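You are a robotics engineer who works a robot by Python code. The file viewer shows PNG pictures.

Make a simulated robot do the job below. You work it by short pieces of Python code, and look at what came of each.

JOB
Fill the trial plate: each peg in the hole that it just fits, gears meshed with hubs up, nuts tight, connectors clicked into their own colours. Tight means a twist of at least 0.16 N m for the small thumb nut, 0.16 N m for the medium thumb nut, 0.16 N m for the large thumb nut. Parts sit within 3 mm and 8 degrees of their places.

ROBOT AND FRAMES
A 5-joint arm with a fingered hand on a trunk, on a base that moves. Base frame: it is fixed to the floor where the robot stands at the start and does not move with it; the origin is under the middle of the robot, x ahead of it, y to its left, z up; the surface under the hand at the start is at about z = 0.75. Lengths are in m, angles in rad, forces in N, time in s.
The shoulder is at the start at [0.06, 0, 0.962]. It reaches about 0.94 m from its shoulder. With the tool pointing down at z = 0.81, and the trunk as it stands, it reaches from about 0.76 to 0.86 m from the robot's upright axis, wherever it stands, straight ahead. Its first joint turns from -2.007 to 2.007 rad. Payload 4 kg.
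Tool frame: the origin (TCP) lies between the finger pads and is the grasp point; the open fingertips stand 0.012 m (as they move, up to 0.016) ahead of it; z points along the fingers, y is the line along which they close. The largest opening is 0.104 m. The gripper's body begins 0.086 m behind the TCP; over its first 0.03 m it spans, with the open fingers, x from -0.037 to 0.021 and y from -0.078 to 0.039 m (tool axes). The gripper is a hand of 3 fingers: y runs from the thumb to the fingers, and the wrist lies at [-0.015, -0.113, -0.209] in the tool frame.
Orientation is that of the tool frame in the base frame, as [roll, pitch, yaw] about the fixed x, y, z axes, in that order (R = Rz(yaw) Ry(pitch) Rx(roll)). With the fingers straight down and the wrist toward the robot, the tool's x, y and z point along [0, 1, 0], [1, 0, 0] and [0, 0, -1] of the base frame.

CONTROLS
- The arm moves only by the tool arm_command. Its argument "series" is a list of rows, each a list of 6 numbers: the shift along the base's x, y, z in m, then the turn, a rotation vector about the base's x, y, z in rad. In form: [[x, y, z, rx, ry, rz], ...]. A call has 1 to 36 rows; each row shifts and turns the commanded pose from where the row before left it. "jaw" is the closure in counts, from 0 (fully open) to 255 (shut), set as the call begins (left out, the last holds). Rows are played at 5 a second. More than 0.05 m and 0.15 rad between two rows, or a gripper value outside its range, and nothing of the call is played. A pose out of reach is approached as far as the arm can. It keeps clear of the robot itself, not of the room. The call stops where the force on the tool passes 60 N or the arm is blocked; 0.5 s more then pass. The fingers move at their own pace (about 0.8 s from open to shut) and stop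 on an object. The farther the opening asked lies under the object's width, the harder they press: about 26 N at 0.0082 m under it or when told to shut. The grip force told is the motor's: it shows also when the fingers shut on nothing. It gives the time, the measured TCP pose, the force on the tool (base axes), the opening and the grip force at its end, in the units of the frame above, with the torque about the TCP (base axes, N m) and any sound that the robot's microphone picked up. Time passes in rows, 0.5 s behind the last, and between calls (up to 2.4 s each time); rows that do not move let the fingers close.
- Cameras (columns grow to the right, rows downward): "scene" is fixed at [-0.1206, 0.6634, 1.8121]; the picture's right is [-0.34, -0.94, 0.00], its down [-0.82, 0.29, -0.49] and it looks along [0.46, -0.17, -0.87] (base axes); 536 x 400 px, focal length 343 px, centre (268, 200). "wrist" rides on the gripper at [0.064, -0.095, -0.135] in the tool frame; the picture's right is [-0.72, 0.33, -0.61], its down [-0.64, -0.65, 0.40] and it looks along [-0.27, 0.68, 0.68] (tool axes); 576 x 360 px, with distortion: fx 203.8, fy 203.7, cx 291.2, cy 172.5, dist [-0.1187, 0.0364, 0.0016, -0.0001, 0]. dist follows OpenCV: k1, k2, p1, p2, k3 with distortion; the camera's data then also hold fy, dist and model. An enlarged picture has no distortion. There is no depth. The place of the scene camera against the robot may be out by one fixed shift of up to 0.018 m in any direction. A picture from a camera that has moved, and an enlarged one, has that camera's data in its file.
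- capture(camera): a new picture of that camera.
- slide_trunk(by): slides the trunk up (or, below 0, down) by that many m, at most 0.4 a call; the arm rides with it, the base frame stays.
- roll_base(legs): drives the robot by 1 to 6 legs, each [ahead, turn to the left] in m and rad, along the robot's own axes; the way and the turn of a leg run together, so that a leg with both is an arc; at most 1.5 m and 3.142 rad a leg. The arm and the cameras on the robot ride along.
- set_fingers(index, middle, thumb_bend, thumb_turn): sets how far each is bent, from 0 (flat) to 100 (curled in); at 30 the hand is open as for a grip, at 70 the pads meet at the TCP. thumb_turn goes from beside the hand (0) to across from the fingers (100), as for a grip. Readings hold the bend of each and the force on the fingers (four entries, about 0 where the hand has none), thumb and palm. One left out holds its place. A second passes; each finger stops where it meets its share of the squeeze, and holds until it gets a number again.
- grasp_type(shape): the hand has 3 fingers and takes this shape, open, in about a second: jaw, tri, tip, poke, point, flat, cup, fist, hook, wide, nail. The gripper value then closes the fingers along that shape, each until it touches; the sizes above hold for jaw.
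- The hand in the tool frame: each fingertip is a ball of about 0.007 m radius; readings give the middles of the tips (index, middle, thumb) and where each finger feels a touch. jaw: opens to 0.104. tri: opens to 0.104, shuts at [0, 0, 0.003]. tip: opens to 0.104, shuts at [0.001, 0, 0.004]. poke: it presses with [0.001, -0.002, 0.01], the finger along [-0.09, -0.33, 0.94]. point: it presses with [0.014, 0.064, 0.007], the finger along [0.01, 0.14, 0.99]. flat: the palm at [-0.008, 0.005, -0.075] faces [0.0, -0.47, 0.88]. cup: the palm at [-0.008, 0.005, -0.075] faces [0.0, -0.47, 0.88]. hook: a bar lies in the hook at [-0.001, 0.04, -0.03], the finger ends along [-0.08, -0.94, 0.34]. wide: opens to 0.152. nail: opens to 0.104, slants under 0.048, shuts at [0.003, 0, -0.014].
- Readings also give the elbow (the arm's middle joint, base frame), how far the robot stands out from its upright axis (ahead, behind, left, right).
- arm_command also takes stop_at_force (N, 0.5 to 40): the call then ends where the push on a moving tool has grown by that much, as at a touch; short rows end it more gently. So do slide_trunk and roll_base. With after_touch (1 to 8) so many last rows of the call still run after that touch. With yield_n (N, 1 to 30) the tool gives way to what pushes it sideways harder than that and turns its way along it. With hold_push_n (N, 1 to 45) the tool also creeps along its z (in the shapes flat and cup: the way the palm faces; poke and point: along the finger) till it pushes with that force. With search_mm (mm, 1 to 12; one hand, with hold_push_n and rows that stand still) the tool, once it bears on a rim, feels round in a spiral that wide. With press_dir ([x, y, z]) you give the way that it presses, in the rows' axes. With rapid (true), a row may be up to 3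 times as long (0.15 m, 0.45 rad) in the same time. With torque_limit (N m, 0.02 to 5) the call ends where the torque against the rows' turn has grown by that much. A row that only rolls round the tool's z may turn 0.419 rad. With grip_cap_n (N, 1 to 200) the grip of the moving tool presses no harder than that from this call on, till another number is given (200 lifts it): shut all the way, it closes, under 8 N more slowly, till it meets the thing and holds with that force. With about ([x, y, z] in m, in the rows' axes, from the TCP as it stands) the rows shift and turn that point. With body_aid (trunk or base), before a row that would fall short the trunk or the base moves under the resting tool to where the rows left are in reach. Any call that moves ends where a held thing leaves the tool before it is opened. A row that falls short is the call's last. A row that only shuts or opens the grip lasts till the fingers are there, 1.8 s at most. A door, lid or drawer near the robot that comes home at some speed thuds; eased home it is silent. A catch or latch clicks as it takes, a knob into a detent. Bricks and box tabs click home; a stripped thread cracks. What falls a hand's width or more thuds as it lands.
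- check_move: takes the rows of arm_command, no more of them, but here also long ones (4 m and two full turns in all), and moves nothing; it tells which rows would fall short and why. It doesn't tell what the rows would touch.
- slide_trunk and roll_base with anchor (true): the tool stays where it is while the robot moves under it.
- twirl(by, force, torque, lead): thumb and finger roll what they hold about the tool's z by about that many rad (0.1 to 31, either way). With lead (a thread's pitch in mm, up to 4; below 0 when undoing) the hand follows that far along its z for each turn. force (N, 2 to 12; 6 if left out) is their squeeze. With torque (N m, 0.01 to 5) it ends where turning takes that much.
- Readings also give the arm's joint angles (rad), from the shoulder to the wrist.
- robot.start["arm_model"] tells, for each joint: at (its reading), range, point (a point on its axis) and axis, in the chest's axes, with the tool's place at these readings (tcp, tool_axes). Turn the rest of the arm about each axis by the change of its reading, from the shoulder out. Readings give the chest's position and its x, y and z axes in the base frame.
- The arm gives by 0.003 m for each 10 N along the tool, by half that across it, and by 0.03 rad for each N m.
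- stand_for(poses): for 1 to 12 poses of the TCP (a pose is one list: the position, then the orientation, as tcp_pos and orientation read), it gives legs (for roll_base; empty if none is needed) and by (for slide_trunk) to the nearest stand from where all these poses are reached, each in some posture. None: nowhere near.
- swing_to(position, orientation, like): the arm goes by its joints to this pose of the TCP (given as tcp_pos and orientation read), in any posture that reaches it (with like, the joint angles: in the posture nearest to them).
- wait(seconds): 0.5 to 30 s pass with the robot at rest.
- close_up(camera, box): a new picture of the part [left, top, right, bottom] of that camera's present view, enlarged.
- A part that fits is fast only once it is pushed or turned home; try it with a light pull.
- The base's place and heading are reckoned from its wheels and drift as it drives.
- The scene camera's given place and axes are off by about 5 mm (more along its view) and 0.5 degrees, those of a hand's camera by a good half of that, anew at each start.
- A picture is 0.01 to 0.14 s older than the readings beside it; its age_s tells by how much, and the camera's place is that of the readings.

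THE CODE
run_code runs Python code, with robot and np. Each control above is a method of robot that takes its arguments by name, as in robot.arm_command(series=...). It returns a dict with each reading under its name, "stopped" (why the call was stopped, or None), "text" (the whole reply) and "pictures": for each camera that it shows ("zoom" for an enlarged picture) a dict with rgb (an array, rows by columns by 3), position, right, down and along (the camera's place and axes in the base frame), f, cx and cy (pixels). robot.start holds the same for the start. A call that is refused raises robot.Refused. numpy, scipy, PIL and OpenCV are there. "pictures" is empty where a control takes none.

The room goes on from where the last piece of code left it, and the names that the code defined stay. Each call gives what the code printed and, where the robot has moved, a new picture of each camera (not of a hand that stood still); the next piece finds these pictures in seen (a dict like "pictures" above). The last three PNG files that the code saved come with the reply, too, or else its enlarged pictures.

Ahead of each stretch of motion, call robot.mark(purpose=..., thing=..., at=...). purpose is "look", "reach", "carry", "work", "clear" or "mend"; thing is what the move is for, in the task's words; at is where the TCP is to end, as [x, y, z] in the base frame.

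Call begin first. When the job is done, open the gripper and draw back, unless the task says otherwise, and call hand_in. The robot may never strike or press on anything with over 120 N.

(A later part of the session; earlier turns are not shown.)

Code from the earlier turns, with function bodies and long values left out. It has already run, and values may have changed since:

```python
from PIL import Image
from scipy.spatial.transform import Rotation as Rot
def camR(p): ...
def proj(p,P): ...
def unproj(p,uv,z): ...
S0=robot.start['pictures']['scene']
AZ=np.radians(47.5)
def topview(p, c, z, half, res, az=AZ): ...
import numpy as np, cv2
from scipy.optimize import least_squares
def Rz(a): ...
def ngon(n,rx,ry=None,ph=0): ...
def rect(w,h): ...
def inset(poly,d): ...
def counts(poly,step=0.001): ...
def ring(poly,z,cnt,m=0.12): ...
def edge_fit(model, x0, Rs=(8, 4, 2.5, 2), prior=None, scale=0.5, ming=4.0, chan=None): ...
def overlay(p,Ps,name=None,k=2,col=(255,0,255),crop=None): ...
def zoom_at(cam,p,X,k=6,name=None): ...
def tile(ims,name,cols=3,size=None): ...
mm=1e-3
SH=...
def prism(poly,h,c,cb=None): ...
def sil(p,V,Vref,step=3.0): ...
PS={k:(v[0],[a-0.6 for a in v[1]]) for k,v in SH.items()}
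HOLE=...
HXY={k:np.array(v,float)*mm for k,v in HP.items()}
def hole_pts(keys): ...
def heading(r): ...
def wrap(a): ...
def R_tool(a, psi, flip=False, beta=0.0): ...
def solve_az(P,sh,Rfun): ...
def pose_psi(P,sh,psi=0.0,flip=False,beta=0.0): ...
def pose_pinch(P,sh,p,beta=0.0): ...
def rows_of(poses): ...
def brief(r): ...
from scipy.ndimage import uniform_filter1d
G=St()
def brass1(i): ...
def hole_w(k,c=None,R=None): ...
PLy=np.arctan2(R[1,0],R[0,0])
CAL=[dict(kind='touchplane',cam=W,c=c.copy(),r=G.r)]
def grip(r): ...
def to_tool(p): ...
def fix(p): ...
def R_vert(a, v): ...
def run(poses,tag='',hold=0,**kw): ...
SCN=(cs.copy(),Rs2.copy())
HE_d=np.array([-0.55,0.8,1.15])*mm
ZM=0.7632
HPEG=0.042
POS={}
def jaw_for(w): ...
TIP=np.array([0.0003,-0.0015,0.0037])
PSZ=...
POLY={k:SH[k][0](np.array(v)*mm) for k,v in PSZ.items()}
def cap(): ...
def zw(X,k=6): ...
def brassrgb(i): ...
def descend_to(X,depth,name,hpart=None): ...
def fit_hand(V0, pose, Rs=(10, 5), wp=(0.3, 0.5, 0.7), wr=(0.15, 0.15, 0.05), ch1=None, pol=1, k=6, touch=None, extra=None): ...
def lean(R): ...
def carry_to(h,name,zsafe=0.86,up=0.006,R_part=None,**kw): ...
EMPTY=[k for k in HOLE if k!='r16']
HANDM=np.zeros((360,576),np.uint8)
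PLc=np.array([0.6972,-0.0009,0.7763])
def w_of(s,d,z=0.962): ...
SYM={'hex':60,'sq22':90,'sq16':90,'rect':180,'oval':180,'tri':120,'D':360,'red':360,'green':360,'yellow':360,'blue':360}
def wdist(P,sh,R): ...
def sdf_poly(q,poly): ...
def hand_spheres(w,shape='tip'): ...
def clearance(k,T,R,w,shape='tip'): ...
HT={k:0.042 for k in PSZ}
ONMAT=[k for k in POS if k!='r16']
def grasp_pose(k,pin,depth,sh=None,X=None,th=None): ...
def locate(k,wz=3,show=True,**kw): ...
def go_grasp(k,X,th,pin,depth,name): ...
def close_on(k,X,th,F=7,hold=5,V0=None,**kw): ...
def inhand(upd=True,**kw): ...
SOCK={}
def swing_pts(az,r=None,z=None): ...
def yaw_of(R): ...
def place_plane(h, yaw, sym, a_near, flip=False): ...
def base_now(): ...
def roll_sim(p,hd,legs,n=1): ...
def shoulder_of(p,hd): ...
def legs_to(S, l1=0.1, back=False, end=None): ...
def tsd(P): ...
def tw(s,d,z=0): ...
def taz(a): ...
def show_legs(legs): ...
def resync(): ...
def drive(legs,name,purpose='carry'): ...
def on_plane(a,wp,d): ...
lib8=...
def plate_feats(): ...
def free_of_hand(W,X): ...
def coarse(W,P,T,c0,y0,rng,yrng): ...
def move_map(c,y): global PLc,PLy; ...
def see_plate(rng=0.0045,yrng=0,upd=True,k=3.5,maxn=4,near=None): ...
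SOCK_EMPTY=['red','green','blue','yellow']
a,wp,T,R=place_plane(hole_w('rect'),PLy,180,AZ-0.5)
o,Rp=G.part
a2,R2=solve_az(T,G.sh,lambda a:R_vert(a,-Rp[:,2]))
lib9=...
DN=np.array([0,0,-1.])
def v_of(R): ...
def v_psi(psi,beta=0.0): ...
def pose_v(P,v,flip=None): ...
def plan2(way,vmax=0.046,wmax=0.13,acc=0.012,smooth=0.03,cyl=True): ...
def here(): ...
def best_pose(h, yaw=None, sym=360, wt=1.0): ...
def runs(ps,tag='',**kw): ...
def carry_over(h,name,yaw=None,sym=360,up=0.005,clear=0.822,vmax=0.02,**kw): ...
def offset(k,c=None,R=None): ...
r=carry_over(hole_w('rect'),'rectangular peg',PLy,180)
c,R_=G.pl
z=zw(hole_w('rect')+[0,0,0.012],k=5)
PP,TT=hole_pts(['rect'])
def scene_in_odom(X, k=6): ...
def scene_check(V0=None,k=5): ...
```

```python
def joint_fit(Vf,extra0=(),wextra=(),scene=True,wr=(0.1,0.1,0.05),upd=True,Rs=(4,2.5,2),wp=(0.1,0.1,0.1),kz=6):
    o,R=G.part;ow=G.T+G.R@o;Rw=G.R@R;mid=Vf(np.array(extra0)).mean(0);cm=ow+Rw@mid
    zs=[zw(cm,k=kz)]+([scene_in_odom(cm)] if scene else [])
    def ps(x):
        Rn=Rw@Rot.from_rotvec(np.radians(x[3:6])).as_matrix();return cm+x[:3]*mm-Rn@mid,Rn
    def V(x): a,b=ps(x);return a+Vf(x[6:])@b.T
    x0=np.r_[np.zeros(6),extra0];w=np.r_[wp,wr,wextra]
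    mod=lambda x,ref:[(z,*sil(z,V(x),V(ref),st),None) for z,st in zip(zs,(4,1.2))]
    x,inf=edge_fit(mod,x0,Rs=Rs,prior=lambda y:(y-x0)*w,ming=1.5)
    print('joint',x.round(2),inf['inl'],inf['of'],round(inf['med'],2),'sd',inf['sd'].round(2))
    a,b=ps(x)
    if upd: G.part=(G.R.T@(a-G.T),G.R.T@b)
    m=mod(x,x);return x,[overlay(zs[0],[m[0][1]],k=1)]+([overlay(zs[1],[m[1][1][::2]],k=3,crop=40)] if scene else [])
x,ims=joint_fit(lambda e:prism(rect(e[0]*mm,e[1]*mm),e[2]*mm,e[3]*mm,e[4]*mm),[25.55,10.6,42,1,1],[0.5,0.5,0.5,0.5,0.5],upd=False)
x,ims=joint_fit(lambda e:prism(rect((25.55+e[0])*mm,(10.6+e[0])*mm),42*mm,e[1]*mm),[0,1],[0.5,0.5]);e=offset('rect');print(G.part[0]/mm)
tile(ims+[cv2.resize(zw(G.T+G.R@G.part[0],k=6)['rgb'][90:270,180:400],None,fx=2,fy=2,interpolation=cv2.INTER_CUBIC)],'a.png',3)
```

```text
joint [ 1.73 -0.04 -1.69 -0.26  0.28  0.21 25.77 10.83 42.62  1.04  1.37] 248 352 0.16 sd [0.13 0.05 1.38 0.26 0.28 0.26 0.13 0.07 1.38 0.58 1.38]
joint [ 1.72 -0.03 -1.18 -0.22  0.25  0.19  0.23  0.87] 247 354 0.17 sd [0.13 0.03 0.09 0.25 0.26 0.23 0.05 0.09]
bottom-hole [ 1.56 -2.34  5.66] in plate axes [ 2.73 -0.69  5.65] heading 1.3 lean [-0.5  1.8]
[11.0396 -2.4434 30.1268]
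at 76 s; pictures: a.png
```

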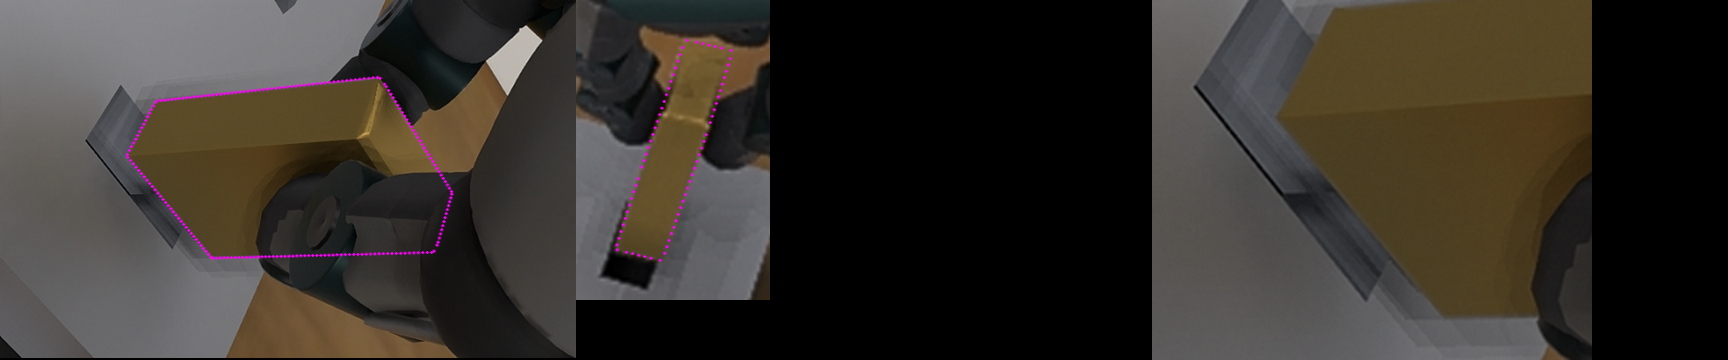

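```python
PSZ.update({'rect':[25.8,10.83],'sq22':[21.8,21.8],'sq16':[15.8,15.8],'r22':[21.8],'r12':[11.8]})
for k,v in PSZ.items(): POLY[k]=SH[k][0](np.array(v)*mm)
G.V0=prism(POLY['rect'],HPEG,0.001)
def insert(k,name,depth=0.0175,F=5,gap=0.002,yaw='plate',wt=1.0,step=0.0025,purpose='carry'):
    c,R=G.pl;h=c+R@np.r_[HXY[k],0]
    T,Rn,e0=best_pose(h+[0,0,gap],yaw_of(R) if (k in SYM and yaw=='plate') else None,SYM.get(k,360),wt)
    tgt=G.cmd[0]+(T-G.T);v=v_of(Rn);G.z_mouth=tgt[2]-gap
    p0,v0=here();n1=int(np.clip(np.ceil(np.linalg.norm(tgt-p0)/0.002),2,5));ps=[]
    for t in np.arange(1,n1+1)/n1:
        u=min(1,t*1.3);P=p0+(tgt-p0)*[u,u,t];ps.append((P,pose_v(P,v0+(v-v0)*u)))
    n=int(np.ceil((depth+gap)/step))
    for t in np.arange(1,n+1)/n:
        P=tgt-[0,0,(depth+gap)*t];ps.append((P,pose_v(P,v)))
    robot.mark(purpose=purpose,thing=name,at=ps[-1][0].tolist())
    r=run(ps,'insert '+name,stop_at_force=F)
    print(r['stopped'] and r['stopped'][:60],'depth',round((G.z_mouth-G.cmd[0][2])/mm,1));grip(r);return r
r=insert('rect','rectangular peg');cap()
zw(hole_w('rect')+[0,0,0.012],k=5);Image.fromarray(zw(hole_w('rect')+[0,0,0.012],k=5)['rgb']).save('a.png')
```

```text
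heading error 0.4 -> -0.1, tilt 0.2
stopped in row 6: the force on the tool changed by as much a depth -1.7
w 0.005 F 11.1 tips [[1.2, 9.3, 3.7], [-9.0, -1.6, -58.6], [0.1, -10.5, 2.7]] touch [[0.6, 5.8, 5.1], None, [-0.2, -5.8, 3.2]] ff [10.5, 0.0, 0.0, 0.1, 10.9, 0.0] f [-0.6, -0.6, 1.1] tq [0.0, 0.0, -0.02]
at 78 s; pictures: scene, wrist, a.png
```

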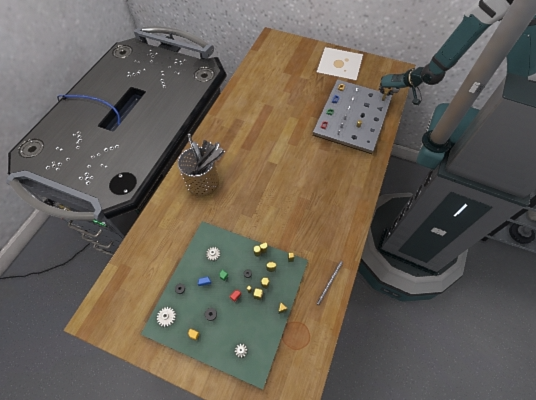

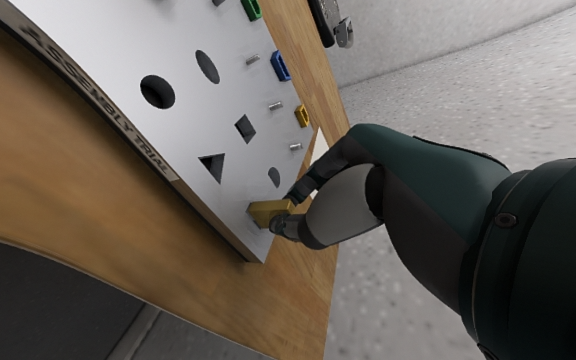

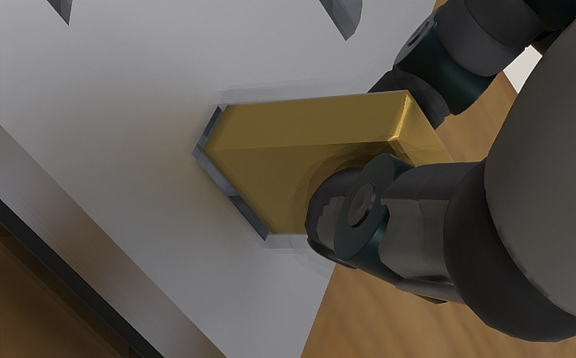

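```python
print(G.r['text'][-220:]);print(G.r['tcp_pos'],G.cmd[0],G.T)
see_plate();inhand();offset('rect')
x,ims=joint_fit(lambda e:G.V0);e=offset('rect');print(G.part[0]/mm)
c,R_=G.pl;PP,TT=hole_pts(['rect']);z=zw(hole_w('rect'),k=6)
tile(ims+[overlay(z,[c+PP@R_.T],k=2,crop=60)],'a.png',3)
```

```text
.7085, -0.7057, 0.0], [0.7057, 0.7085, -0.0002], [0.0001, 0.0001, 1.0]]
stopped in row 6: the force on the tool changed by as much as was asked; the commanded pose now lies on the row's line, as far along as the tool got
[0.7296, -0.1515, 0.8083] [ 0.7289 -0.1517  0.8083] [ 0.7294 -0.1497  0.8087]
plate shift [-0.3  0.7  0.1] yaw 0.0 tilt [ 0.08 -0.29] score 0.74 1555 1623 0.2 sd [0.06 0.04 0.06]
inhand d [ 0.03  0.05 -0.01  1.51 -0.25  0.56] o [11.   -1.83 30.17] lean [-1.2 -0.9] yaw -41.1 137 204 0.12
bottom-hole [1.42 0.44 0.16] in plate axes [0.77 1.27 0.15] heading 0.8 lean [-0.1 -1.3]
joint [-0.01 -0.01  0.01  0.04 -0.03 -0.12] 243 349 0.19 sd [0.12 0.02 0.09 0.12 0.14 0.18]
bottom-hole [1.43 0.43 0.17] in plate axes [0.77 1.28 0.16] heading 0.7 lean [-0.2 -1.3]
[10.9903 -1.8313 30.169 ]
at 78 s; pictures: a.png
```

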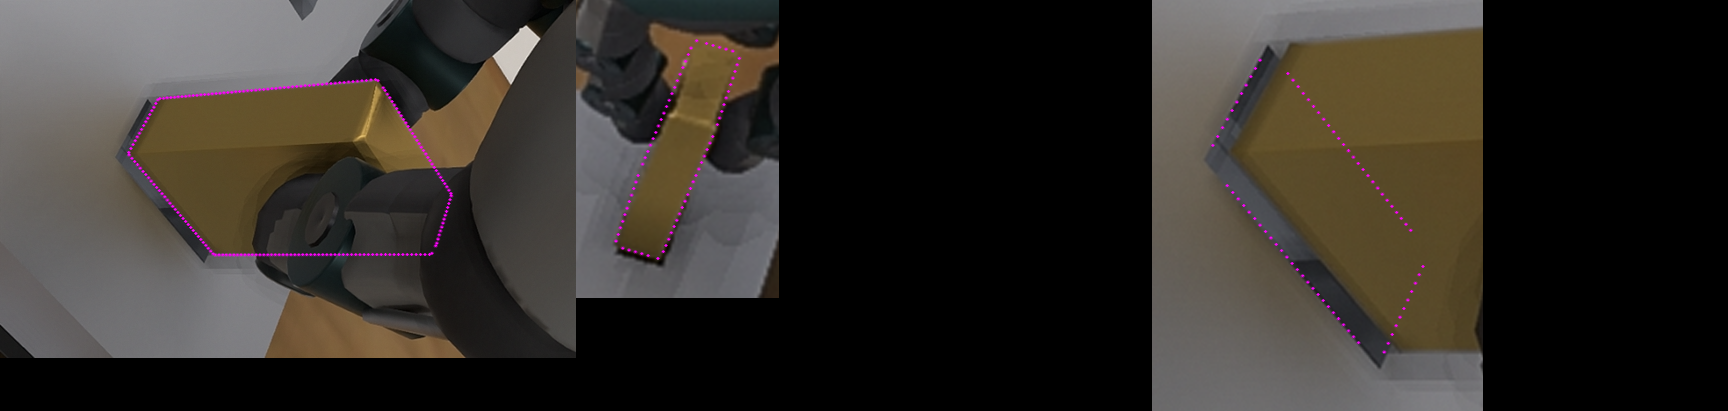

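```python
def nudge_in(k,name,e,lift=0.001,depth=0.0175,F=5,step=0.0025,purpose='carry',top=None):
    p0,v=here();G.z_mouth=p0[2]-e[2];d=np.r_[-e[:2],0]
    pts=([p0+[0,0,lift]+0.3*d] if lift else [p0+0.5*d])+[p0+[0,0,lift]+d]
    n=int(np.ceil((depth+lift+e[2])/step));top=np.zeros(3) if top is None else top
    pts+=[pts[-1]-np.array([0,0,depth+lift+e[2]])*t+top*np.clip((t-0.25)/0.6,0,1) for t in np.arange(1,n+1)/n]
    robot.mark(purpose=purpose,thing=name,at=pts[-1].tolist())
    r=run([(P,pose_v(P,v)) for P in pts],'insert '+name,stop_at_force=F)
    print(r['stopped'] and r['stopped'][:60],'depth',round((G.z_mouth-G.cmd[0][2])/mm,1));grip(r);return r
r=nudge_in('rect','rectangular peg',e);cap()
Image.fromarray(zw(hole_w('rect')+[0,0,0.012],k=5)['rgb']).save('a.png')
```

```text
stopped in row 10: the force on the tool changed by as much  depth 15.1
w 0.005 F 11.0 tips [[1.2, 9.3, 3.7], [-9.0, -1.6, -58.6], [0.1, -10.5, 2.7]] touch [[0.4, 4.9, 3.1], None, [-0.1, -6.6, 2.8]] ff [10.5, 0.1, 0.0, 0.0, 10.8, 0.1] f [0.4, 0.3, 2.1] tq [0.01, -0.01, 0.01]
at 81 s; pictures: scene, wrist, a.png
```

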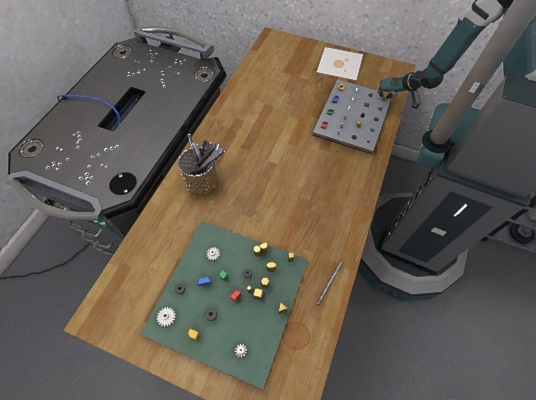

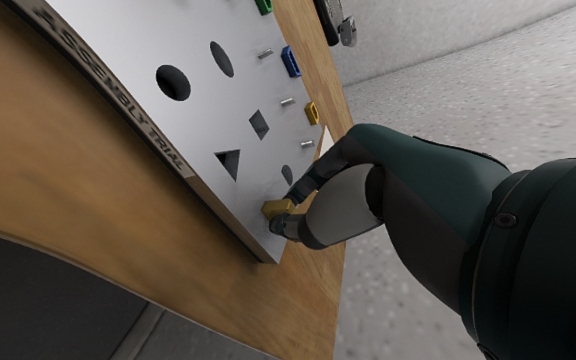

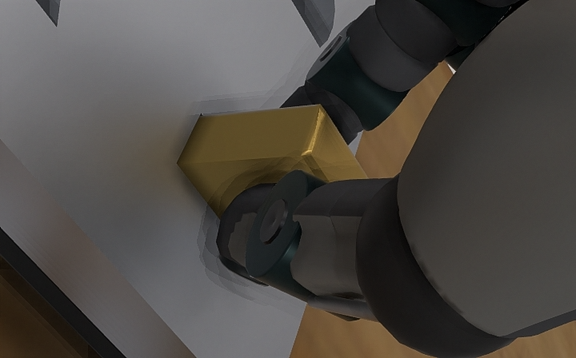

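```python
def release(name,w,up=0.045,hold=3):
    p0,v=here();ps=plan2([(p0,v),(p0+[0,0,up],v)],acc=0.012)
    robot.mark(purpose='clear',thing=name,at=ps[-1][0].tolist())
    return run([G.cmd]*hold+ps,'release',jaw=jaw_for(w),grip_cap_n=200)
def seated(k):
    c,R=G.pl;z=zw(c+R@np.r_[HXY[k],0.013]);
    def V(x): return prism(POLY[k],x[2]*mm,0.001,1e-5)@(R@Rz(np.radians(x[3]))).T+c+R@np.r_[HXY[k]+x[:2]*mm,0]
    x,inf=edge_fit(lambda x,ref:[(z,*sil(z,V(x),V(ref),4),1)],[0,0,26,0],Rs=(12,6,3),prior=lambda y:np.r_[y[:2]*3,y[3]],chan=brass1)
    x,inf=edge_fit(lambda x,ref:[(z,*sil(z,V(x),V(ref),4),None)],x,Rs=(3,2),prior=lambda y:np.r_[y[:2]*3,y[3]])
    print(k,'seat x,y,height,heading',x.round(2),inf['inl'],inf['of']);G.im=overlay(z,[sil(z,V(x),V(x),4)[0]],k=1);return x
r=release('rectangular peg',0.024,up=0.06);EMPTY.remove('rect');ONMAT.remove('rect')
cap();see_plate();seated('rect');Image.fromarray(G.im).save('a.png')
def try_grasp(k,s,d,pin=None,psi=None,depth=0.014,w=0.03,shape='tip'):
    sh=tw(s,d,G.sh[2])
    if pin is not None: T,R,psi,a=grasp_pose(k,pin,depth,sh)
    else:
        gp=np.r_[POS[k][0],ZM+HT[k]-depth];psi=np.radians(psi);a,R=pose_psi(gp,sh,psi);T=gp-R@TIP
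    print(k,(s,d),'a',taz(a).round(1),'psi',np.degrees(psi).round(1),'wrist',wdist(T,sh,R).round(3),{a:float(b) for a,b in clearance(k,T,R,w,shape).items()})
for s,d in((0.03,0.03),(0.12,0.03),(0.28,0.05)):
    for psi in(0,10,20,30): try_grasp('r12',s,d,psi=psi,depth=0.011,w=0.018)
try_grasp('hex',-0.23,0.1,pin=0,w=0.032);try_grasp('hex',0.3,0.06,pin=60,w=0.030)
for psi in(-10,-20,-30): try_grasp('r22',-0.23,0.1,psi=psi,w=0.030)
try_grasp('oval',0.35,0.075,pin=270,w=0.04);try_grasp('tri',0.35,0.075,pin=0,w=0.034,shape='jaw');try_grasp('sq22',0.32,0.14,pin=90,w=0.03)
```

```text
plate shift [-0.4 -0.9 -0.4] yaw -0.06 tilt [-0.15 -0.2 ] score 0.77 1395 1454 0.2 sd [0.04 0.03 0.06]
rect seat x,y,height,heading [-0.42 -0.34 26.71  0.53] 109 142
r12 (0.03, 0.03) a 30.5 psi 0.0 wrist 0.52 {'sq22': -6.1, 'red': 1.3, 'hex': 10.0}
r12 (0.03, 0.03) a 31.2 psi 10.0 wrist 0.52 {'sq22': -4.5, 'red': -0.8, 'hex': 9.5}
r12 (0.03, 0.03) a 32.0 psi 20.0 wrist 0.512 {'sq22': -2.8, 'red': -0.3, 'hex': 8.5}
r12 (0.03, 0.03) a 32.8 psi 30.0 wrist 0.497 {'sq22': -1.2, 'red': 2.7, 'hex': 6.9}
r12 (0.12, 0.03) a 37.0 psi 0.0 wrist 0.572 {'sq22': -4.2, 'red': 0.1, 'hex': 9.5}
r12 (0.12, 0.03) a 37.7 psi 10.0 wrist 0.571 {'sq22': -2.5, 'red': -1.0, 'hex': 9.2}
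r12 (0.12, 0.03) a 38.4 psi 20.0 wrist 0.564 {'sq22': -0.8, 'red': 1.1, 'hex': 8.4}
r12 (0.12, 0.03) a 39.2 psi 30.0 wrist 0.549 {'sq22': 0.8, 'red': 4.1, 'hex': 6.8}
r12 (0.28, 0.05) a 47.4 psi 0.0 wrist 0.667 {'sq22': -1.0, 'red': -1.0, 'hex': 9.3}
r12 (0.28, 0.05) a 48.0 psi 10.0 wrist 0.667 {'red': 0.6, 'sq22': 0.7, 'hex': 9.2}
r12 (0.28, 0.05) a 48.6 psi 20.0 wrist 0.66 {'sq22': 2.4, 'red': 4.1, 'hex': 8.6}
r12 (0.28, 0.05) a 49.3 psi 30.0 wrist 0.644 {'sq22': 4.1, 'red': 6.8, 'hex': 7.3}
hex (-0.23, 0.1) a 1.2 psi -15.5 wrist 0.31 {'sq22': 20.9, 'nS': 22.7, 'oval': 30.2}
hex (0.3, 0.06) a 48.9 psi -3.2 wrist 0.624 {'r12': -0.3, 'sq22': -0.2, 'oval': 19.4}
r22 (-0.23, 0.1) a -8.1 psi -10.0 wrist 0.38 {'D': 5.2, 'oval': 20.7, 'nS': 52.7}
r22 (-0.23, 0.1) a -8.9 psi -20.0 wrist 0.368 {'D': 7.8, 'oval': 19.0, 'nS': 48.7}
r22 (-0.23, 0.1) a -9.5 psi -30.0 wrist 0.351 {'D': 10.2, 'oval': 16.1, 'nS': 45.0}
oval (0.35, 0.075) a 48.4 psi -21.6 wrist 0.594 {'sq16': 14.0, 'nS': 28.0, 'r22': 29.4}
tri (0.35, 0.075) a 59.8 psi 9.6 wrist 0.657 {'sq22': 46.8, 'hex': 68.4}
sq22 (0.32, 0.14) a 59.3 psi 38.6 wrist 0.585 {'hex': -10.5, 'r12': 19.0, 'oval': 38.8}
at 84 s; pictures: scene, wrist, a.png
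```

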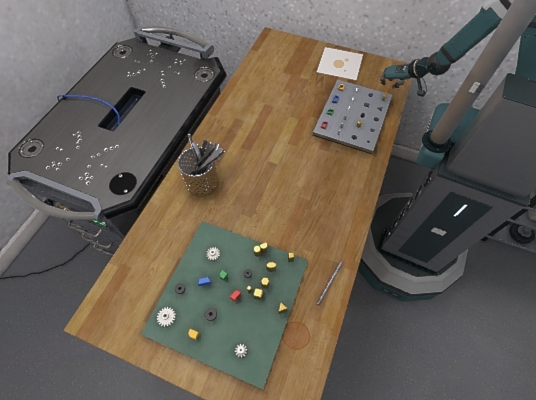

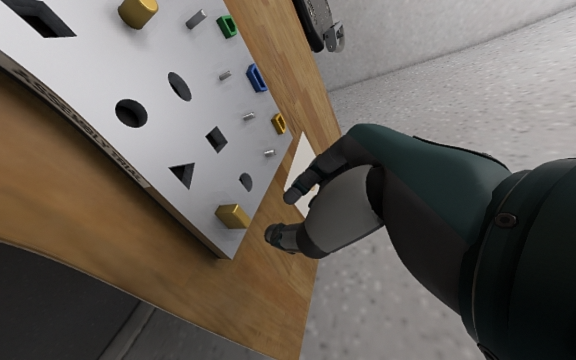

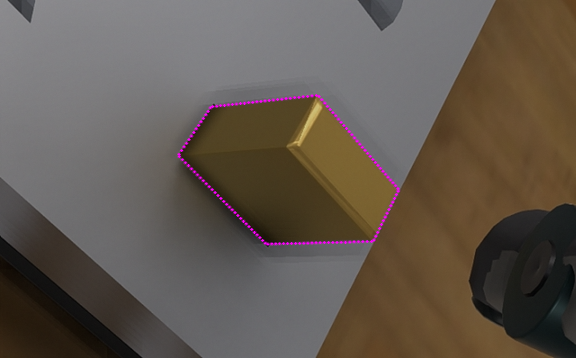

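```python
def hover(k,name,pin=None,psi=0.0,w=0.03,above=0.018,beta=0.0,zvia=0.865,depth=0.0,via=None):
    gp=np.r_[POS[k][0],ZM+HT[k]+above];T=gp
    for _ in range(3):
        if pin is not None:
            p1=POS[k][1]+np.pi/2+np.radians(pin);a,R=pose_pinch(T,G.sh,p1,beta);psi=wrap(p1-a)
        else: a,R=pose_psi(T,G.sh,psi,False,beta)
        T=gp-R@TIP
    v=v_of(R);p0,v0=here();G.psi=psi;G.beta=beta;way=[(p0,v0)]
    if via is not None: way.append((via,(v0+v)/2))
    way+=[(np.r_[T[:2],max(zvia,T[2]+0.015)],v),(T,v)]
    ps=plan2(way,smooth=0.05,acc=0.012)
    print('psi',np.degrees(psi).round(1),'a',taz(a).round(1),'J1',np.degrees(wrap(a-heading(G.r))).round(1),'wrist',wdist(T,G.sh,R).round(3),len(ps))
    if len(ps)<=36:
        t=robot.check_move(series=rows_of([G.cmd]+ps))['text']
        if 'every row' not in t: print(t);raise RuntimeError('reach')
    robot.mark(purpose='reach',thing=name,at=T.tolist())
    r=runs(ps,'hover '+k,jaw=jaw_for(w));cap();return r
p,hd=base_now();legs=[[0.0,float(np.radians(56))]]
S=shoulder_of(*roll_sim(p,hd,legs)[-1]);print(tsd(S));try_grasp('oval',*tsd(S)[0].round(3),pin=270,w=0.04,depth=0.017)
r=drive(legs,'oval peg','reach')
r=hover('oval','oval peg',pin=270,w=0.040);brief(r)
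X,th=locate('oval');z=zw(X+[0,0,0.03])
tile([G.im,topview(z,X,X[2]+0.042,0.02,0.0001,th+np.pi/2)],'a.png',2)
```

```text
[[0.4153 0.0548]]
oval (np.float64(0.415), np.float64(0.055)) a 50.4 psi -23.6 wrist 0.654 {'sq16': 11.9, 'nS': 26.1, 'r22': 27.5}
legs [[0.0, 0.977]] axis s 0.38 0.38 d 0.01 0.01 end [0.379 0.007] heading -36.9
 hand [[0.43, 0.46], [0.22, 0.43]]
drove None t 2.8 landed off [ 0.3 -0.4] 0.69 [0.2825, -0.2587, 0.207] [0.288, -0.2557, 1.0422]
psi -23.6 a 50.4 J1 86.6 wrist 0.652 14
{'stopped': None, 'time': 89.9, 'tcp_pos': [0.1985, 0.5339, 0.8257], 'orientation': [3.141, -0.336, 2.878], 'contact_force': [-0.4, 0.2, 0.7], 'gripper_width': 0.0371, 'grasp_force': 0.0}
oval off [-0.45  2.6   0.17  0.12] 84 131 0.46
at 90 s; pictures: scene, wrist, a.png
```

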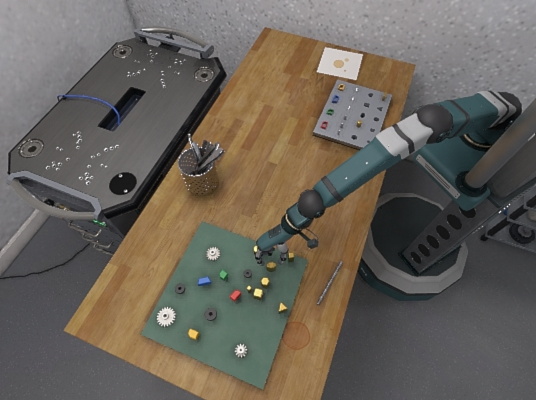

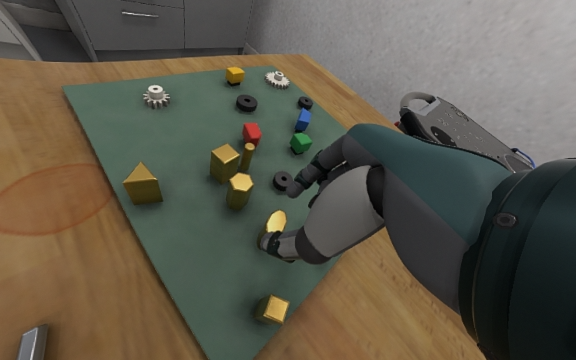

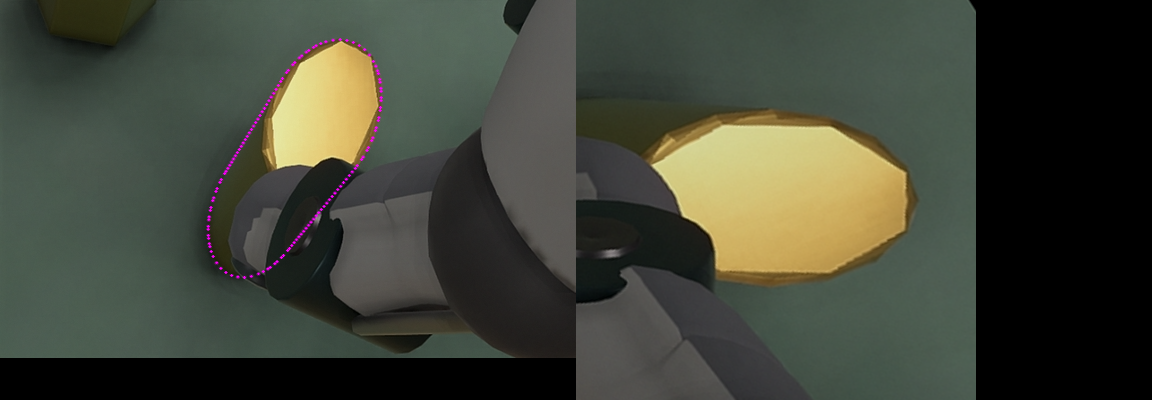

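```python
def see_mat(keys,rng=True):
    zs={k:zw(np.r_[POS[k][0],ZM+0.021]) for k in keys};piv=np.mean([POS[k][0] for k in keys],0)
    def V(k,x):
        R=Rz(np.radians(x[3]));return prism(POLY[k],HPEG,0.001)@(R@Rz(POS[k][1])).T+R@np.r_[POS[k][0]-piv,0]+np.r_[piv,ZM]+x[:3]*mm
    pri=lambda y:np.r_[y[:2]*0.02,y[2]*0.5,y[3]*1.0]
    x,inf=edge_fit(lambda x,ref:[(zs[k],*sil(zs[k],V(k,x),V(k,ref),5),1) for k in keys],np.zeros(4),Rs=(30,15,8,4),prior=pri,chan=brass1,ming=1.5)
    x,inf=edge_fit(lambda x,ref:[(zs[k],*sil(zs[k],V(k,x),V(k,ref),5),None) for k in keys],x,Rs=(3,2),prior=pri,ming=1.5)
    print('mat',x.round(2),inf['inl'],inf['of'],round(inf['med'],2));R=Rz(np.radians(x[3]))[:2,:2]
    G.ims=[overlay(zs[k],[sil(zs[k],V(k,x),V(k,x),5)[0]],k=1) for k in keys]
    return x,{k:(np.r_[piv+R@(POS[k][0]-piv)+x[:2]*mm,ZM+x[2]*mm],POS[k][1]+np.radians(x[3])) for k in ONMAT}
xm,M=see_mat(['hex','sq22','tri','sq16'])
X,th=M['oval'];z=zw(X+[0,0,0.021])
for n in(12,14,16,20):
    def V(x): return prism(ngon(n,x[3]*mm/2,x[4]*mm/2),HPEG,0.001)@Rz(th+np.radians(x[2])).T+X+np.r_[x[:2]*mm,0]
    x,inf=edge_fit(lambda x,ref:[(z,*sil(z,V(x),V(ref),2),None)],[0,0,0,29.5,17.7],Rs=(6,3,2),prior=lambda y:np.r_[y[:3]*0.5,(y[3:]-[29.5,17.7])*0.5]);print(n,x.round(2),inf['inl'],inf['of'],round(inf['med'],2))
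    if n==16: im=overlay(z,[sil(z,V(x),V(x),4)[0]],k=2,crop=20)
Image.fromarray(im).save('a.png')
```

```text
mat [ 0.04  2.61 -0.71  0.29] 362 518 0.51
12 [ 0.03 -0.79  2.93 29.24 16.6 ] 96 301 0.64
14 [-0.01 -0.36 -1.28 29.01 17.1 ] 85 302 0.75
16 [-0.02 -0.25 -1.7  28.9  17.09] 97 299 0.44
20 [-0.03 -0.25 -2.66 28.67 17.02] 105 297 0.52
at 90 s; pictures: a.png
```

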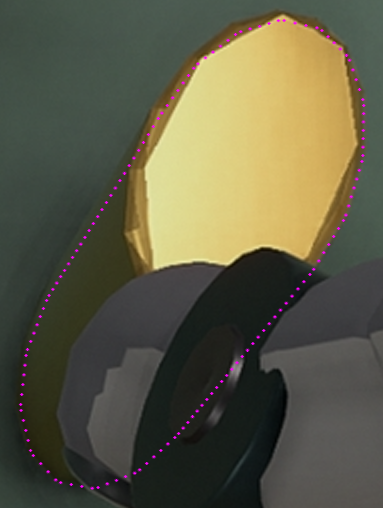

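```python
def rb(i): return (i[...,0]-i[...,2])*1.0
for n in(12,14,16,18,20,24):
    def V(x): return prism(ngon(n,x[3]*mm/2,x[4]*mm/2),HPEG,0.001)@Rz(th+np.radians(x[2])).T+X+np.r_[x[:2]*mm,0]
    x,inf=edge_fit(lambda x,ref:[(z,*sil(z,V(x),V(ref),2),1)],[0,0,0,29.5,17.7],Rs=(6,3,2),prior=lambda y:np.r_[y[:3]*0.5,(y[3:]-[29.5,17.7])*0.5],chan=rb,ming=2);print(n,x.round(2),inf['inl'],inf['of'],round(inf['med'],2))
    if n==16: im=overlay(z,[sil(z,V(x),V(x),4)[0]],k=2,crop=20)
ims=[im]
for k in('hex','sq22','tri','sq16'):
    Xk,tk=M[k];zk=zw(Xk+[0,0,0.021]);a0=np.array(PSZ[k])
    def V(x): return prism(SH[k][0]((a0+x[3])*mm),HPEG+x[4]*mm,0.001)@Rz(tk+np.radians(x[2])).T+Xk+np.r_[x[:2]*mm,0]
    x,inf=edge_fit(lambda x,ref:[(zk,*sil(zk,V(x),V(ref),3),1)],np.zeros(5),Rs=(8,4,2),prior=lambda y:y*0.3,chan=rb,ming=2);print(k,x.round(2),inf['inl'],inf['of'],round(inf['med'],2))
    ims.append(overlay(zk,[sil(zk,V(x),V(x),4)[0]],k=2,crop=20))
tile(ims,'a.png',5,size=380)
```

```text
12 [-0.27  0.1  -0.65 29.81 17.92] 179 306 0.52
14 [-0.29  0.16 -1.19 29.56 17.84] 198 306 0.39
16 [-0.31  0.15 -0.74 29.45 17.81] 214 305 0.21
18 [-0.31  0.14 -0.91 29.32 17.74] 207 305 0.33
20 [-0.32  0.15 -0.73 29.28 17.73] 206 301 0.33
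24 [-0.32  0.15 -0.81 29.19 17.7 ] 207 298 0.31
hex [-0.09  0.22  0.13  0.13 -0.26] 187 202 0.21
sq22 [-0.    0.16  0.11 -0.08 -0.09] 198 219 0.13
tri [ 0.52  0.38 -0.62  0.44 -0.57] 243 247 0.17
sq16 [ 0.01  0.08 -0.71  0.14 -0.58] 198 199 0.09
at 90 s; pictures: a.png
```

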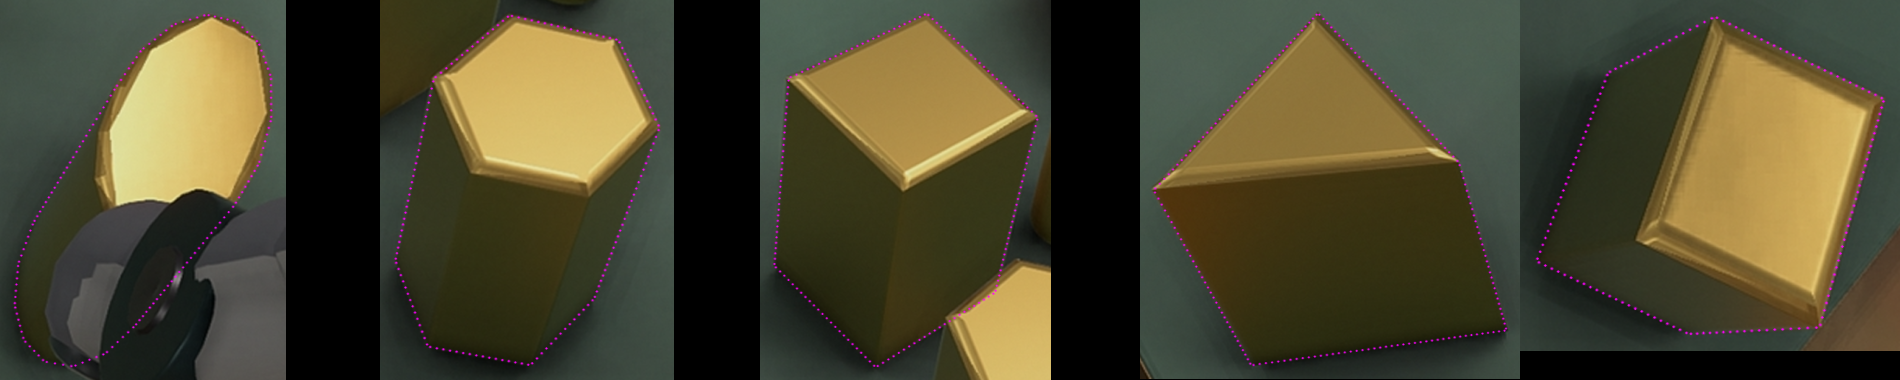

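```python
POLY['oval']=ngon(16,29.45*mm/2,17.81*mm/2);POLY['hex']=ngon(6,21.4*mm/np.sqrt(3));POLY['tri']=ngon(3,26.6*mm/np.sqrt(3),ph=np.pi/2);POLY['sq16']=rect(15.85*mm,15.85*mm)
lib10=r'''
def fit_standing(k,z,xy,th,zb,Rs=(20,10,5),wz=1.0,wth=0.05,V0=None,ch1=None,ch2=None,pol=1):
    V0=prism(POLY[k],HPEG,0.001) if V0 is None else V0
    def V(x): return V0@Rz(th+np.radians(x[3])).T+np.r_[xy,zb]+x[:3]*mm
    mod=lambda x,ref:[(z,*sil(z,V(x),V(ref),4),pol)]
    x,inf=edge_fit(mod,np.zeros(4),Rs=Rs,prior=lambda y:np.r_[y[:2]*0.05,y[2]*max(wz,3),y[3]*max(wth,0.3)],ming=1.5,chan=ch1 or brass1)
    x,inf=edge_fit(mod,x,Rs=(4,2.5,2),prior=lambda y:np.r_[y[:2]*0.05,y[2]*wz,y[3]*wth],ming=2,chan=ch2 or rb)
    return np.r_[xy,zb]+x[:3]*mm,th+np.radians(x[3]),x,inf,mod(x,x)[0][1]
def fit_hand(V0,pose,Rs=(10,5),wp=(0.3,0.5,0.7),wr=(0.15,0.15,0.05),ch1=None,ch2=None,pol=1,k=6):
    o,R=pose;mid=V0.mean(0);cm=o+R@mid
    zt=to_tool(zoom_at('wrist',G.W,G.T+G.R@cm,k=k))
    def ps(x):
        Rn=R@Rot.from_rotvec(np.radians(x[3:])).as_matrix();return cm+x[:3]*mm-Rn@mid,Rn
    def V(x): a,b=ps(x);return a+V0@b.T
    pri=lambda y:np.r_[y[:3]*np.array(wp),y[3:]*np.array(wr)];mod=lambda x,ref:[(zt,*sil(zt,V(x),V(ref),4),pol)]
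    x,inf=edge_fit(mod,np.zeros(6),Rs=Rs,prior=lambda y:pri(y)*3,ming=2,chan=ch1 or brass1)
    x,inf=edge_fit(mod,x,Rs=(4,2.5,2),prior=pri,ming=2,chan=ch2 or rb)
    return ps(x),x,inf,overlay(zt,[mod(x,x)[0][1]],k=1)
def see_mat(keys,upd=True):
    global PLc
    zs={k:zw(np.r_[POS[k][0],ZM+0.021]) for k in keys};piv=np.mean([POS[k][0] for k in keys],0)
    def V(k,x):
        R=Rz(np.radians(x[3]));return prism(POLY[k],HPEG,0.001)@(R@Rz(POS[k][1])).T+R@np.r_[POS[k][0]-piv,0]+np.r_[piv,ZM]+x[:3]*mm
    pri=lambda y:np.r_[y[:2]*0.02,y[2]*0.5,y[3]*1.0];mod=lambda x,ref:[(zs[k],*sil(zs[k],V(k,x),V(k,ref),5),1) for k in keys]
    x,inf=edge_fit(mod,np.zeros(4),Rs=(30,15,8,4),prior=pri,chan=brass1,ming=1.5)
    x,inf=edge_fit(mod,x,Rs=(4,3),prior=pri,ming=2,chan=rb)
    print('mat',x.round(2),inf['inl'],inf['of'],round(inf['med'],2))
    G.ims=[overlay(zs[k],[m[1]],k=1) for k,m in zip(keys,mod(x,x))];G.zm=ZM+x[2]*mm
    if upd: move_map(np.r_[PLc[:2]+x[:2]*mm,0],PLy)
    return x
def locate(k,wz=3,zm=None,**kw):
    z=zw(np.r_[POS[k][0],ZM+HT[k]/2]);X,th,x,inf,P=fit_standing(k,z,POS[k][0],POS[k][1],ZM if zm is None else zm,wz=wz,wth=10 if k in('r22','r12') else 0.05,**kw)
    print(k,'off',x.round(2),inf['inl'],inf['of'],round(inf['med'],2));G.im=overlay(z,[P],k=1);return X,th
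def go_grasp(k,X,th,pin,depth,name,tip=None):
    gp=X+[0,0,HT[k]-depth];tip=TIP if tip is None else tip
    if pin is not None:
        p1=th+np.pi/2+np.radians(pin);a,R=pose_pinch(gp-G.R@tip,G.sh,p1,G.beta);G.psi=wrap(p1-a);v=v_of(R)
    else: R=G.R;v=here()[1]
    d=gp-R@tip-G.T;tgt=G.cmd[0]+d
    ps=plan2([here(),(tgt+[0,0,-d[2]*0.72],v),(tgt,v)],smooth=0.008,acc=0.006)
    robot.mark(purpose='reach',thing=name,at=tgt.tolist());print('move',(d/mm).round(1),'psi',np.degrees(G.psi).round(1))
    return runs(ps,'down '+name)
def lift(name,dz,F=None,acc=0.007):
    p0,v=here();robot.mark(purpose='carry',thing=name,at=(p0+[0,0,dz]).tolist())
    r=runs(plan2([(p0,v),(p0+[0,0,dz],v)],acc=acc,vmax=0.022),'lift',**({} if F is None else dict(jaw=255,grip_cap_n=F)));grip(r);cap();return r
'''
open('lib10.py','w').write(lib10);exec(lib10)
see_mat(['hex','sq22','tri','sq16']);X,th=locate('oval',zm=G.zm,wz=10,Rs=(6,))
r=go_grasp('oval',X,th,270,0.017,'oval peg')
close_on('oval',X,th,F=7,hold=4);ims=[G.im]
lift('oval peg',0.006);inhand();ims.append(G.im);tile(ims,'a.png',2);print(np.degrees(th))
```

```text
mat [ 0.01  2.73 -0.76  0.22] 369 518 0.43
oval off [-0.2   0.36  0.01 -0.49] 101 148 0.21
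move [  1.3   0.7 -34.6] psi -24.1
w 0.0246 F 6.7 tips [[-0.6, 19.3, 4.7], [-7.5, -3.4, -57.6], [0.0, -19.4, 3.2]] touch [[0.7, 13.8, 4.4], None, [2.2, -15.4, 3.2]] ff [5.5, 0.0, 0.0, 0.0, 5.6, 0.0] f [0.12, 0.1, 0.0] tq [0.03, 0.02, -0.03]
inhand d [ 0.2   0.87 -0.81 -0.42  0.13 -1.04] o [-6.67 -0.89 27.94] lean [-0.4  0.2] yaw 73.3 107 175 0.19
w 0.0249 F 6.9 tips [[-0.6, 19.3, 4.7], [-7.5, -3.4, -57.6], [0.0, -19.4, 3.2]] touch [[0.7, 14.6, 4.1], None, [0.9, -14.6, 3.5]] ff [5.6, 0.0, 0.0, 0.0, 5.7, 0.1] f [1.3, -0.6, -2.0] tq [-0.01, -0.02, 0.03]
inhand d [-0.13 -0.    0.07 -1.23 -0.03 -0.21] o [-7.22 -0.89 27.85] lean [-1.5  0.5] yaw 73.1 119 176 0.25
74.36453438505968
at 94 s; pictures: scene, wrist, a.png
```

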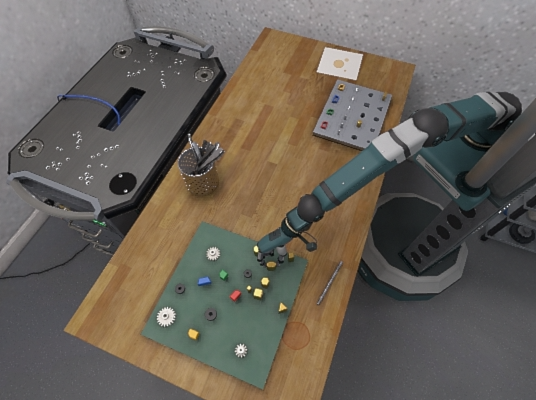

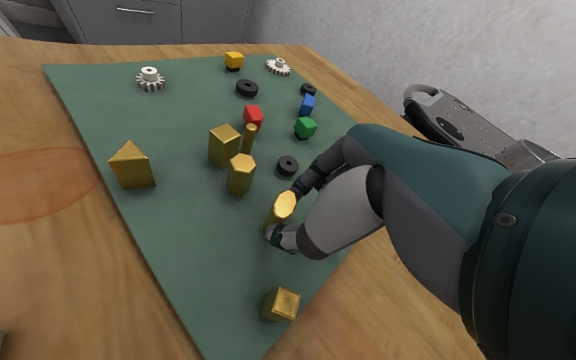

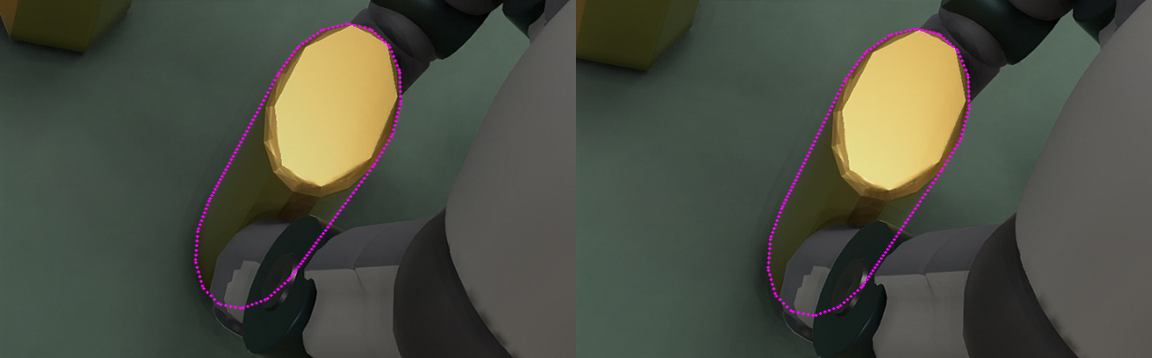

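```python
def polar(az=None,r=None,z=None):
    d=G.cmd[0]-G.sh;az=np.arctan2(d[1],d[0]) if az is None else az;r=np.hypot(d[0],d[1]) if r is None else r
    return np.array([G.sh[0]+r*np.cos(az),G.sh[1]+r*np.sin(az),G.cmd[0][2] if z is None else z])
def lift_to(name,tgt,F=10,vmax=0.02):
    p0,v=here();robot.mark(purpose='carry',thing=name,at=tgt.tolist())
    r=runs(plan2([(p0,v),(np.r_[p0[:2],tgt[2]],v),(tgt,v)],acc=0.006,vmax=vmax,smooth=0.024),'lift',jaw=255,grip_cap_n=F);grip(r);cap();return r
d=G.cmd[0]-G.sh
r=lift_to('oval peg',polar(az=np.arctan2(d[1],d[0])-0.12,r=0.57,z=0.853));inhand();Image.fromarray(G.im).save('a.png')
a,wp,T,R=place_plane(hole_w('oval'),PLy,180,AZ-1.1);print(taz(a),tsd(wp))
for dd in(0.08,0.10,0.12): S,t=on_plane(a,wp,dd);print(dd,tsd(S),t)
```

```text
w 0.0224 F 9.9 tips [[-0.3, 18.4, 4.8], [-7.7, -2.9, -58.6], [-0.5, -19.8, 3.6]] touch [[2.2, 13.8, 4.2], None, [0.5, -15.1, 4.3]] ff [8.3, 0.0, 0.1, 0.0, 8.7, 0.1] f [0.1, 0.7, -1.7] tq [-0.02, -0.01, 0.02]
inhand d [-0.4   0.23  1.2  -1.38 -1.24  1.6 ] o [-8.09 -0.21 28.86] lean [-3.1  0.3] yaw 66.8 38 173 0.49
-63.00673012591292 [[0.4048 0.3379]]
0.08 [[-0.1015  0.08  ]] 0.5682130459159825
0.1 [[-0.0623  0.1   ]] 0.5241491020903282
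0.12 [[-0.023  0.12 ]] 0.48008515826467374
at 98 s; pictures: scene, wrist, a.png
```

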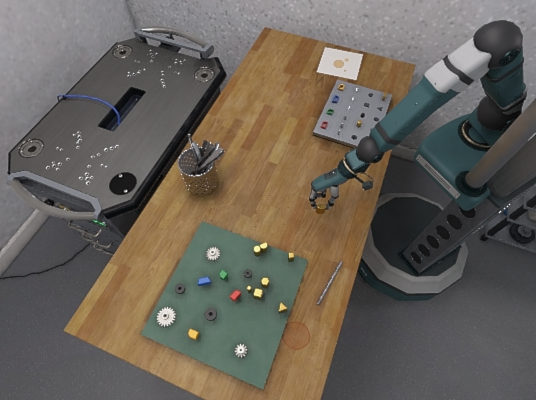

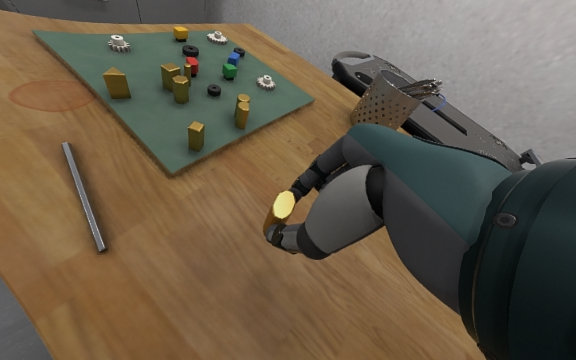

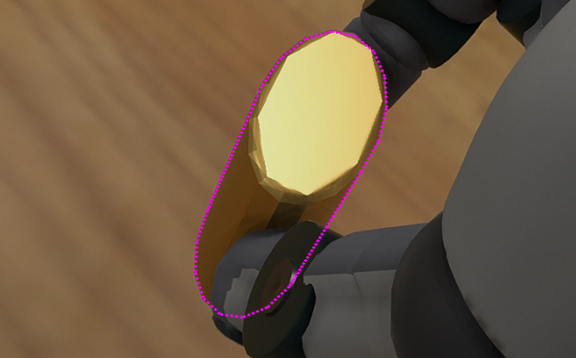

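```python
S,t=on_plane(a,wp,0.07);legs=legs_to(S,0.16,back=True)
r=drive(legs,'oval peg');grip(r);cap()
z=zw(G.T+G.R@[-0.002,0,0.007]);Image.fromarray(z['rgb']).save('a.png')
```

```text
legs [[-0.16, -1.24], [-0.437, 0.0]] axis s -0.18 0.37 d -0.05 0.09 end [-0.178  0.088] heading -107.3
 hand [[0.27, 0.54], [0.54, 0.46], [0.33, 0.52], [0.12, 0.59]]
drove None t 5.8 landed off [ 3.7 -1.6] -0.0 [-0.0671, 0.1791, -1.032] [-0.0691, 0.1789, 1.0422]
w 0.023 F 9.8 tips [[-0.3, 18.4, 4.8], [-7.7, -2.9, -58.6], [-1.2, -19.4, 3.0]] touch [[2.3, 14.1, 3.6], None, [1.5, -14.6, 2.7]] ff [8.7, 0.1, 0.0, 0.1, 8.5, 0.0] f [-0.4, 0.1, -1.5] tq [0.01, -0.01, 0.01]
at 104 s; pictures: scene, wrist, a.png
```

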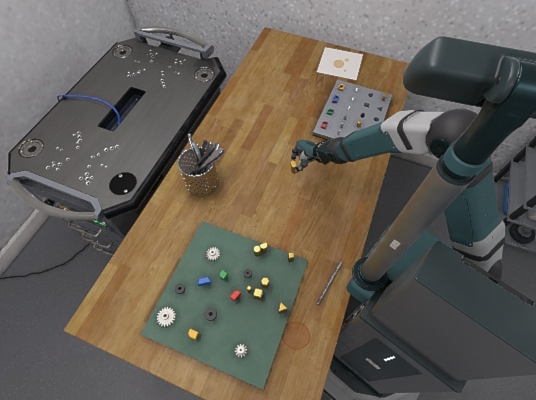

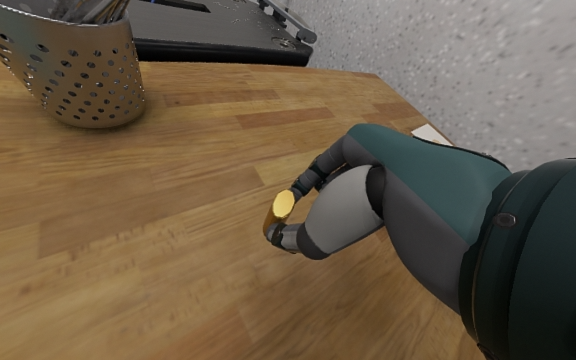

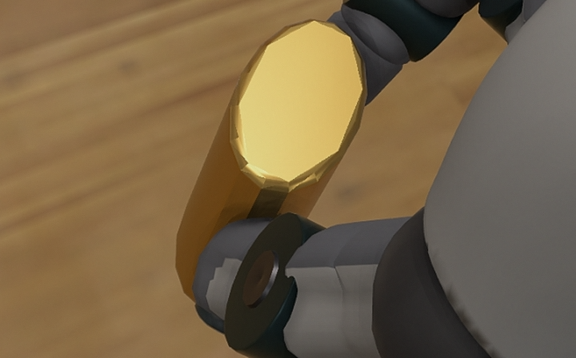

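```python
for zz in(0.22,0.28): print('column foot',unproj(S0,[[404.8,327.1],[419.1,357.4]],zz))
r=carry_over(hole_w('oval'),'oval peg',PLy,180,up=0.008);grip(r)
cap();see_plate(rng=0.015,yrng=2);inhand(Rs=(16,8,4));inhand();e=offset('oval')
tile([G.im,G.ims[0],scene_check(k=3)],'a.png',3)
```

```text
column foot [[-0.0796  0.0081  0.22  ]
 [-0.2067  0.0146  0.22  ]]
column foot [[-0.0811  0.0328  0.28  ]
 [-0.2035  0.0391  0.28  ]]
heading error 0.0 -> -0.0, tilt 0.0
STOPPED stopped in row 26: the held thing left the tool; the commanded pose is now the measured one
Traceback (most recent call last):
  File "code69", line 3, in <module>
    r=carry_over(hole_w('oval'),'oval peg',PLy,180,up=0.008);grip(r)
RuntimeError: stopped in row 26: the held thing left the tool; the commanded pose is now the measured one
at 110 s; pictures: scene, wrist
```

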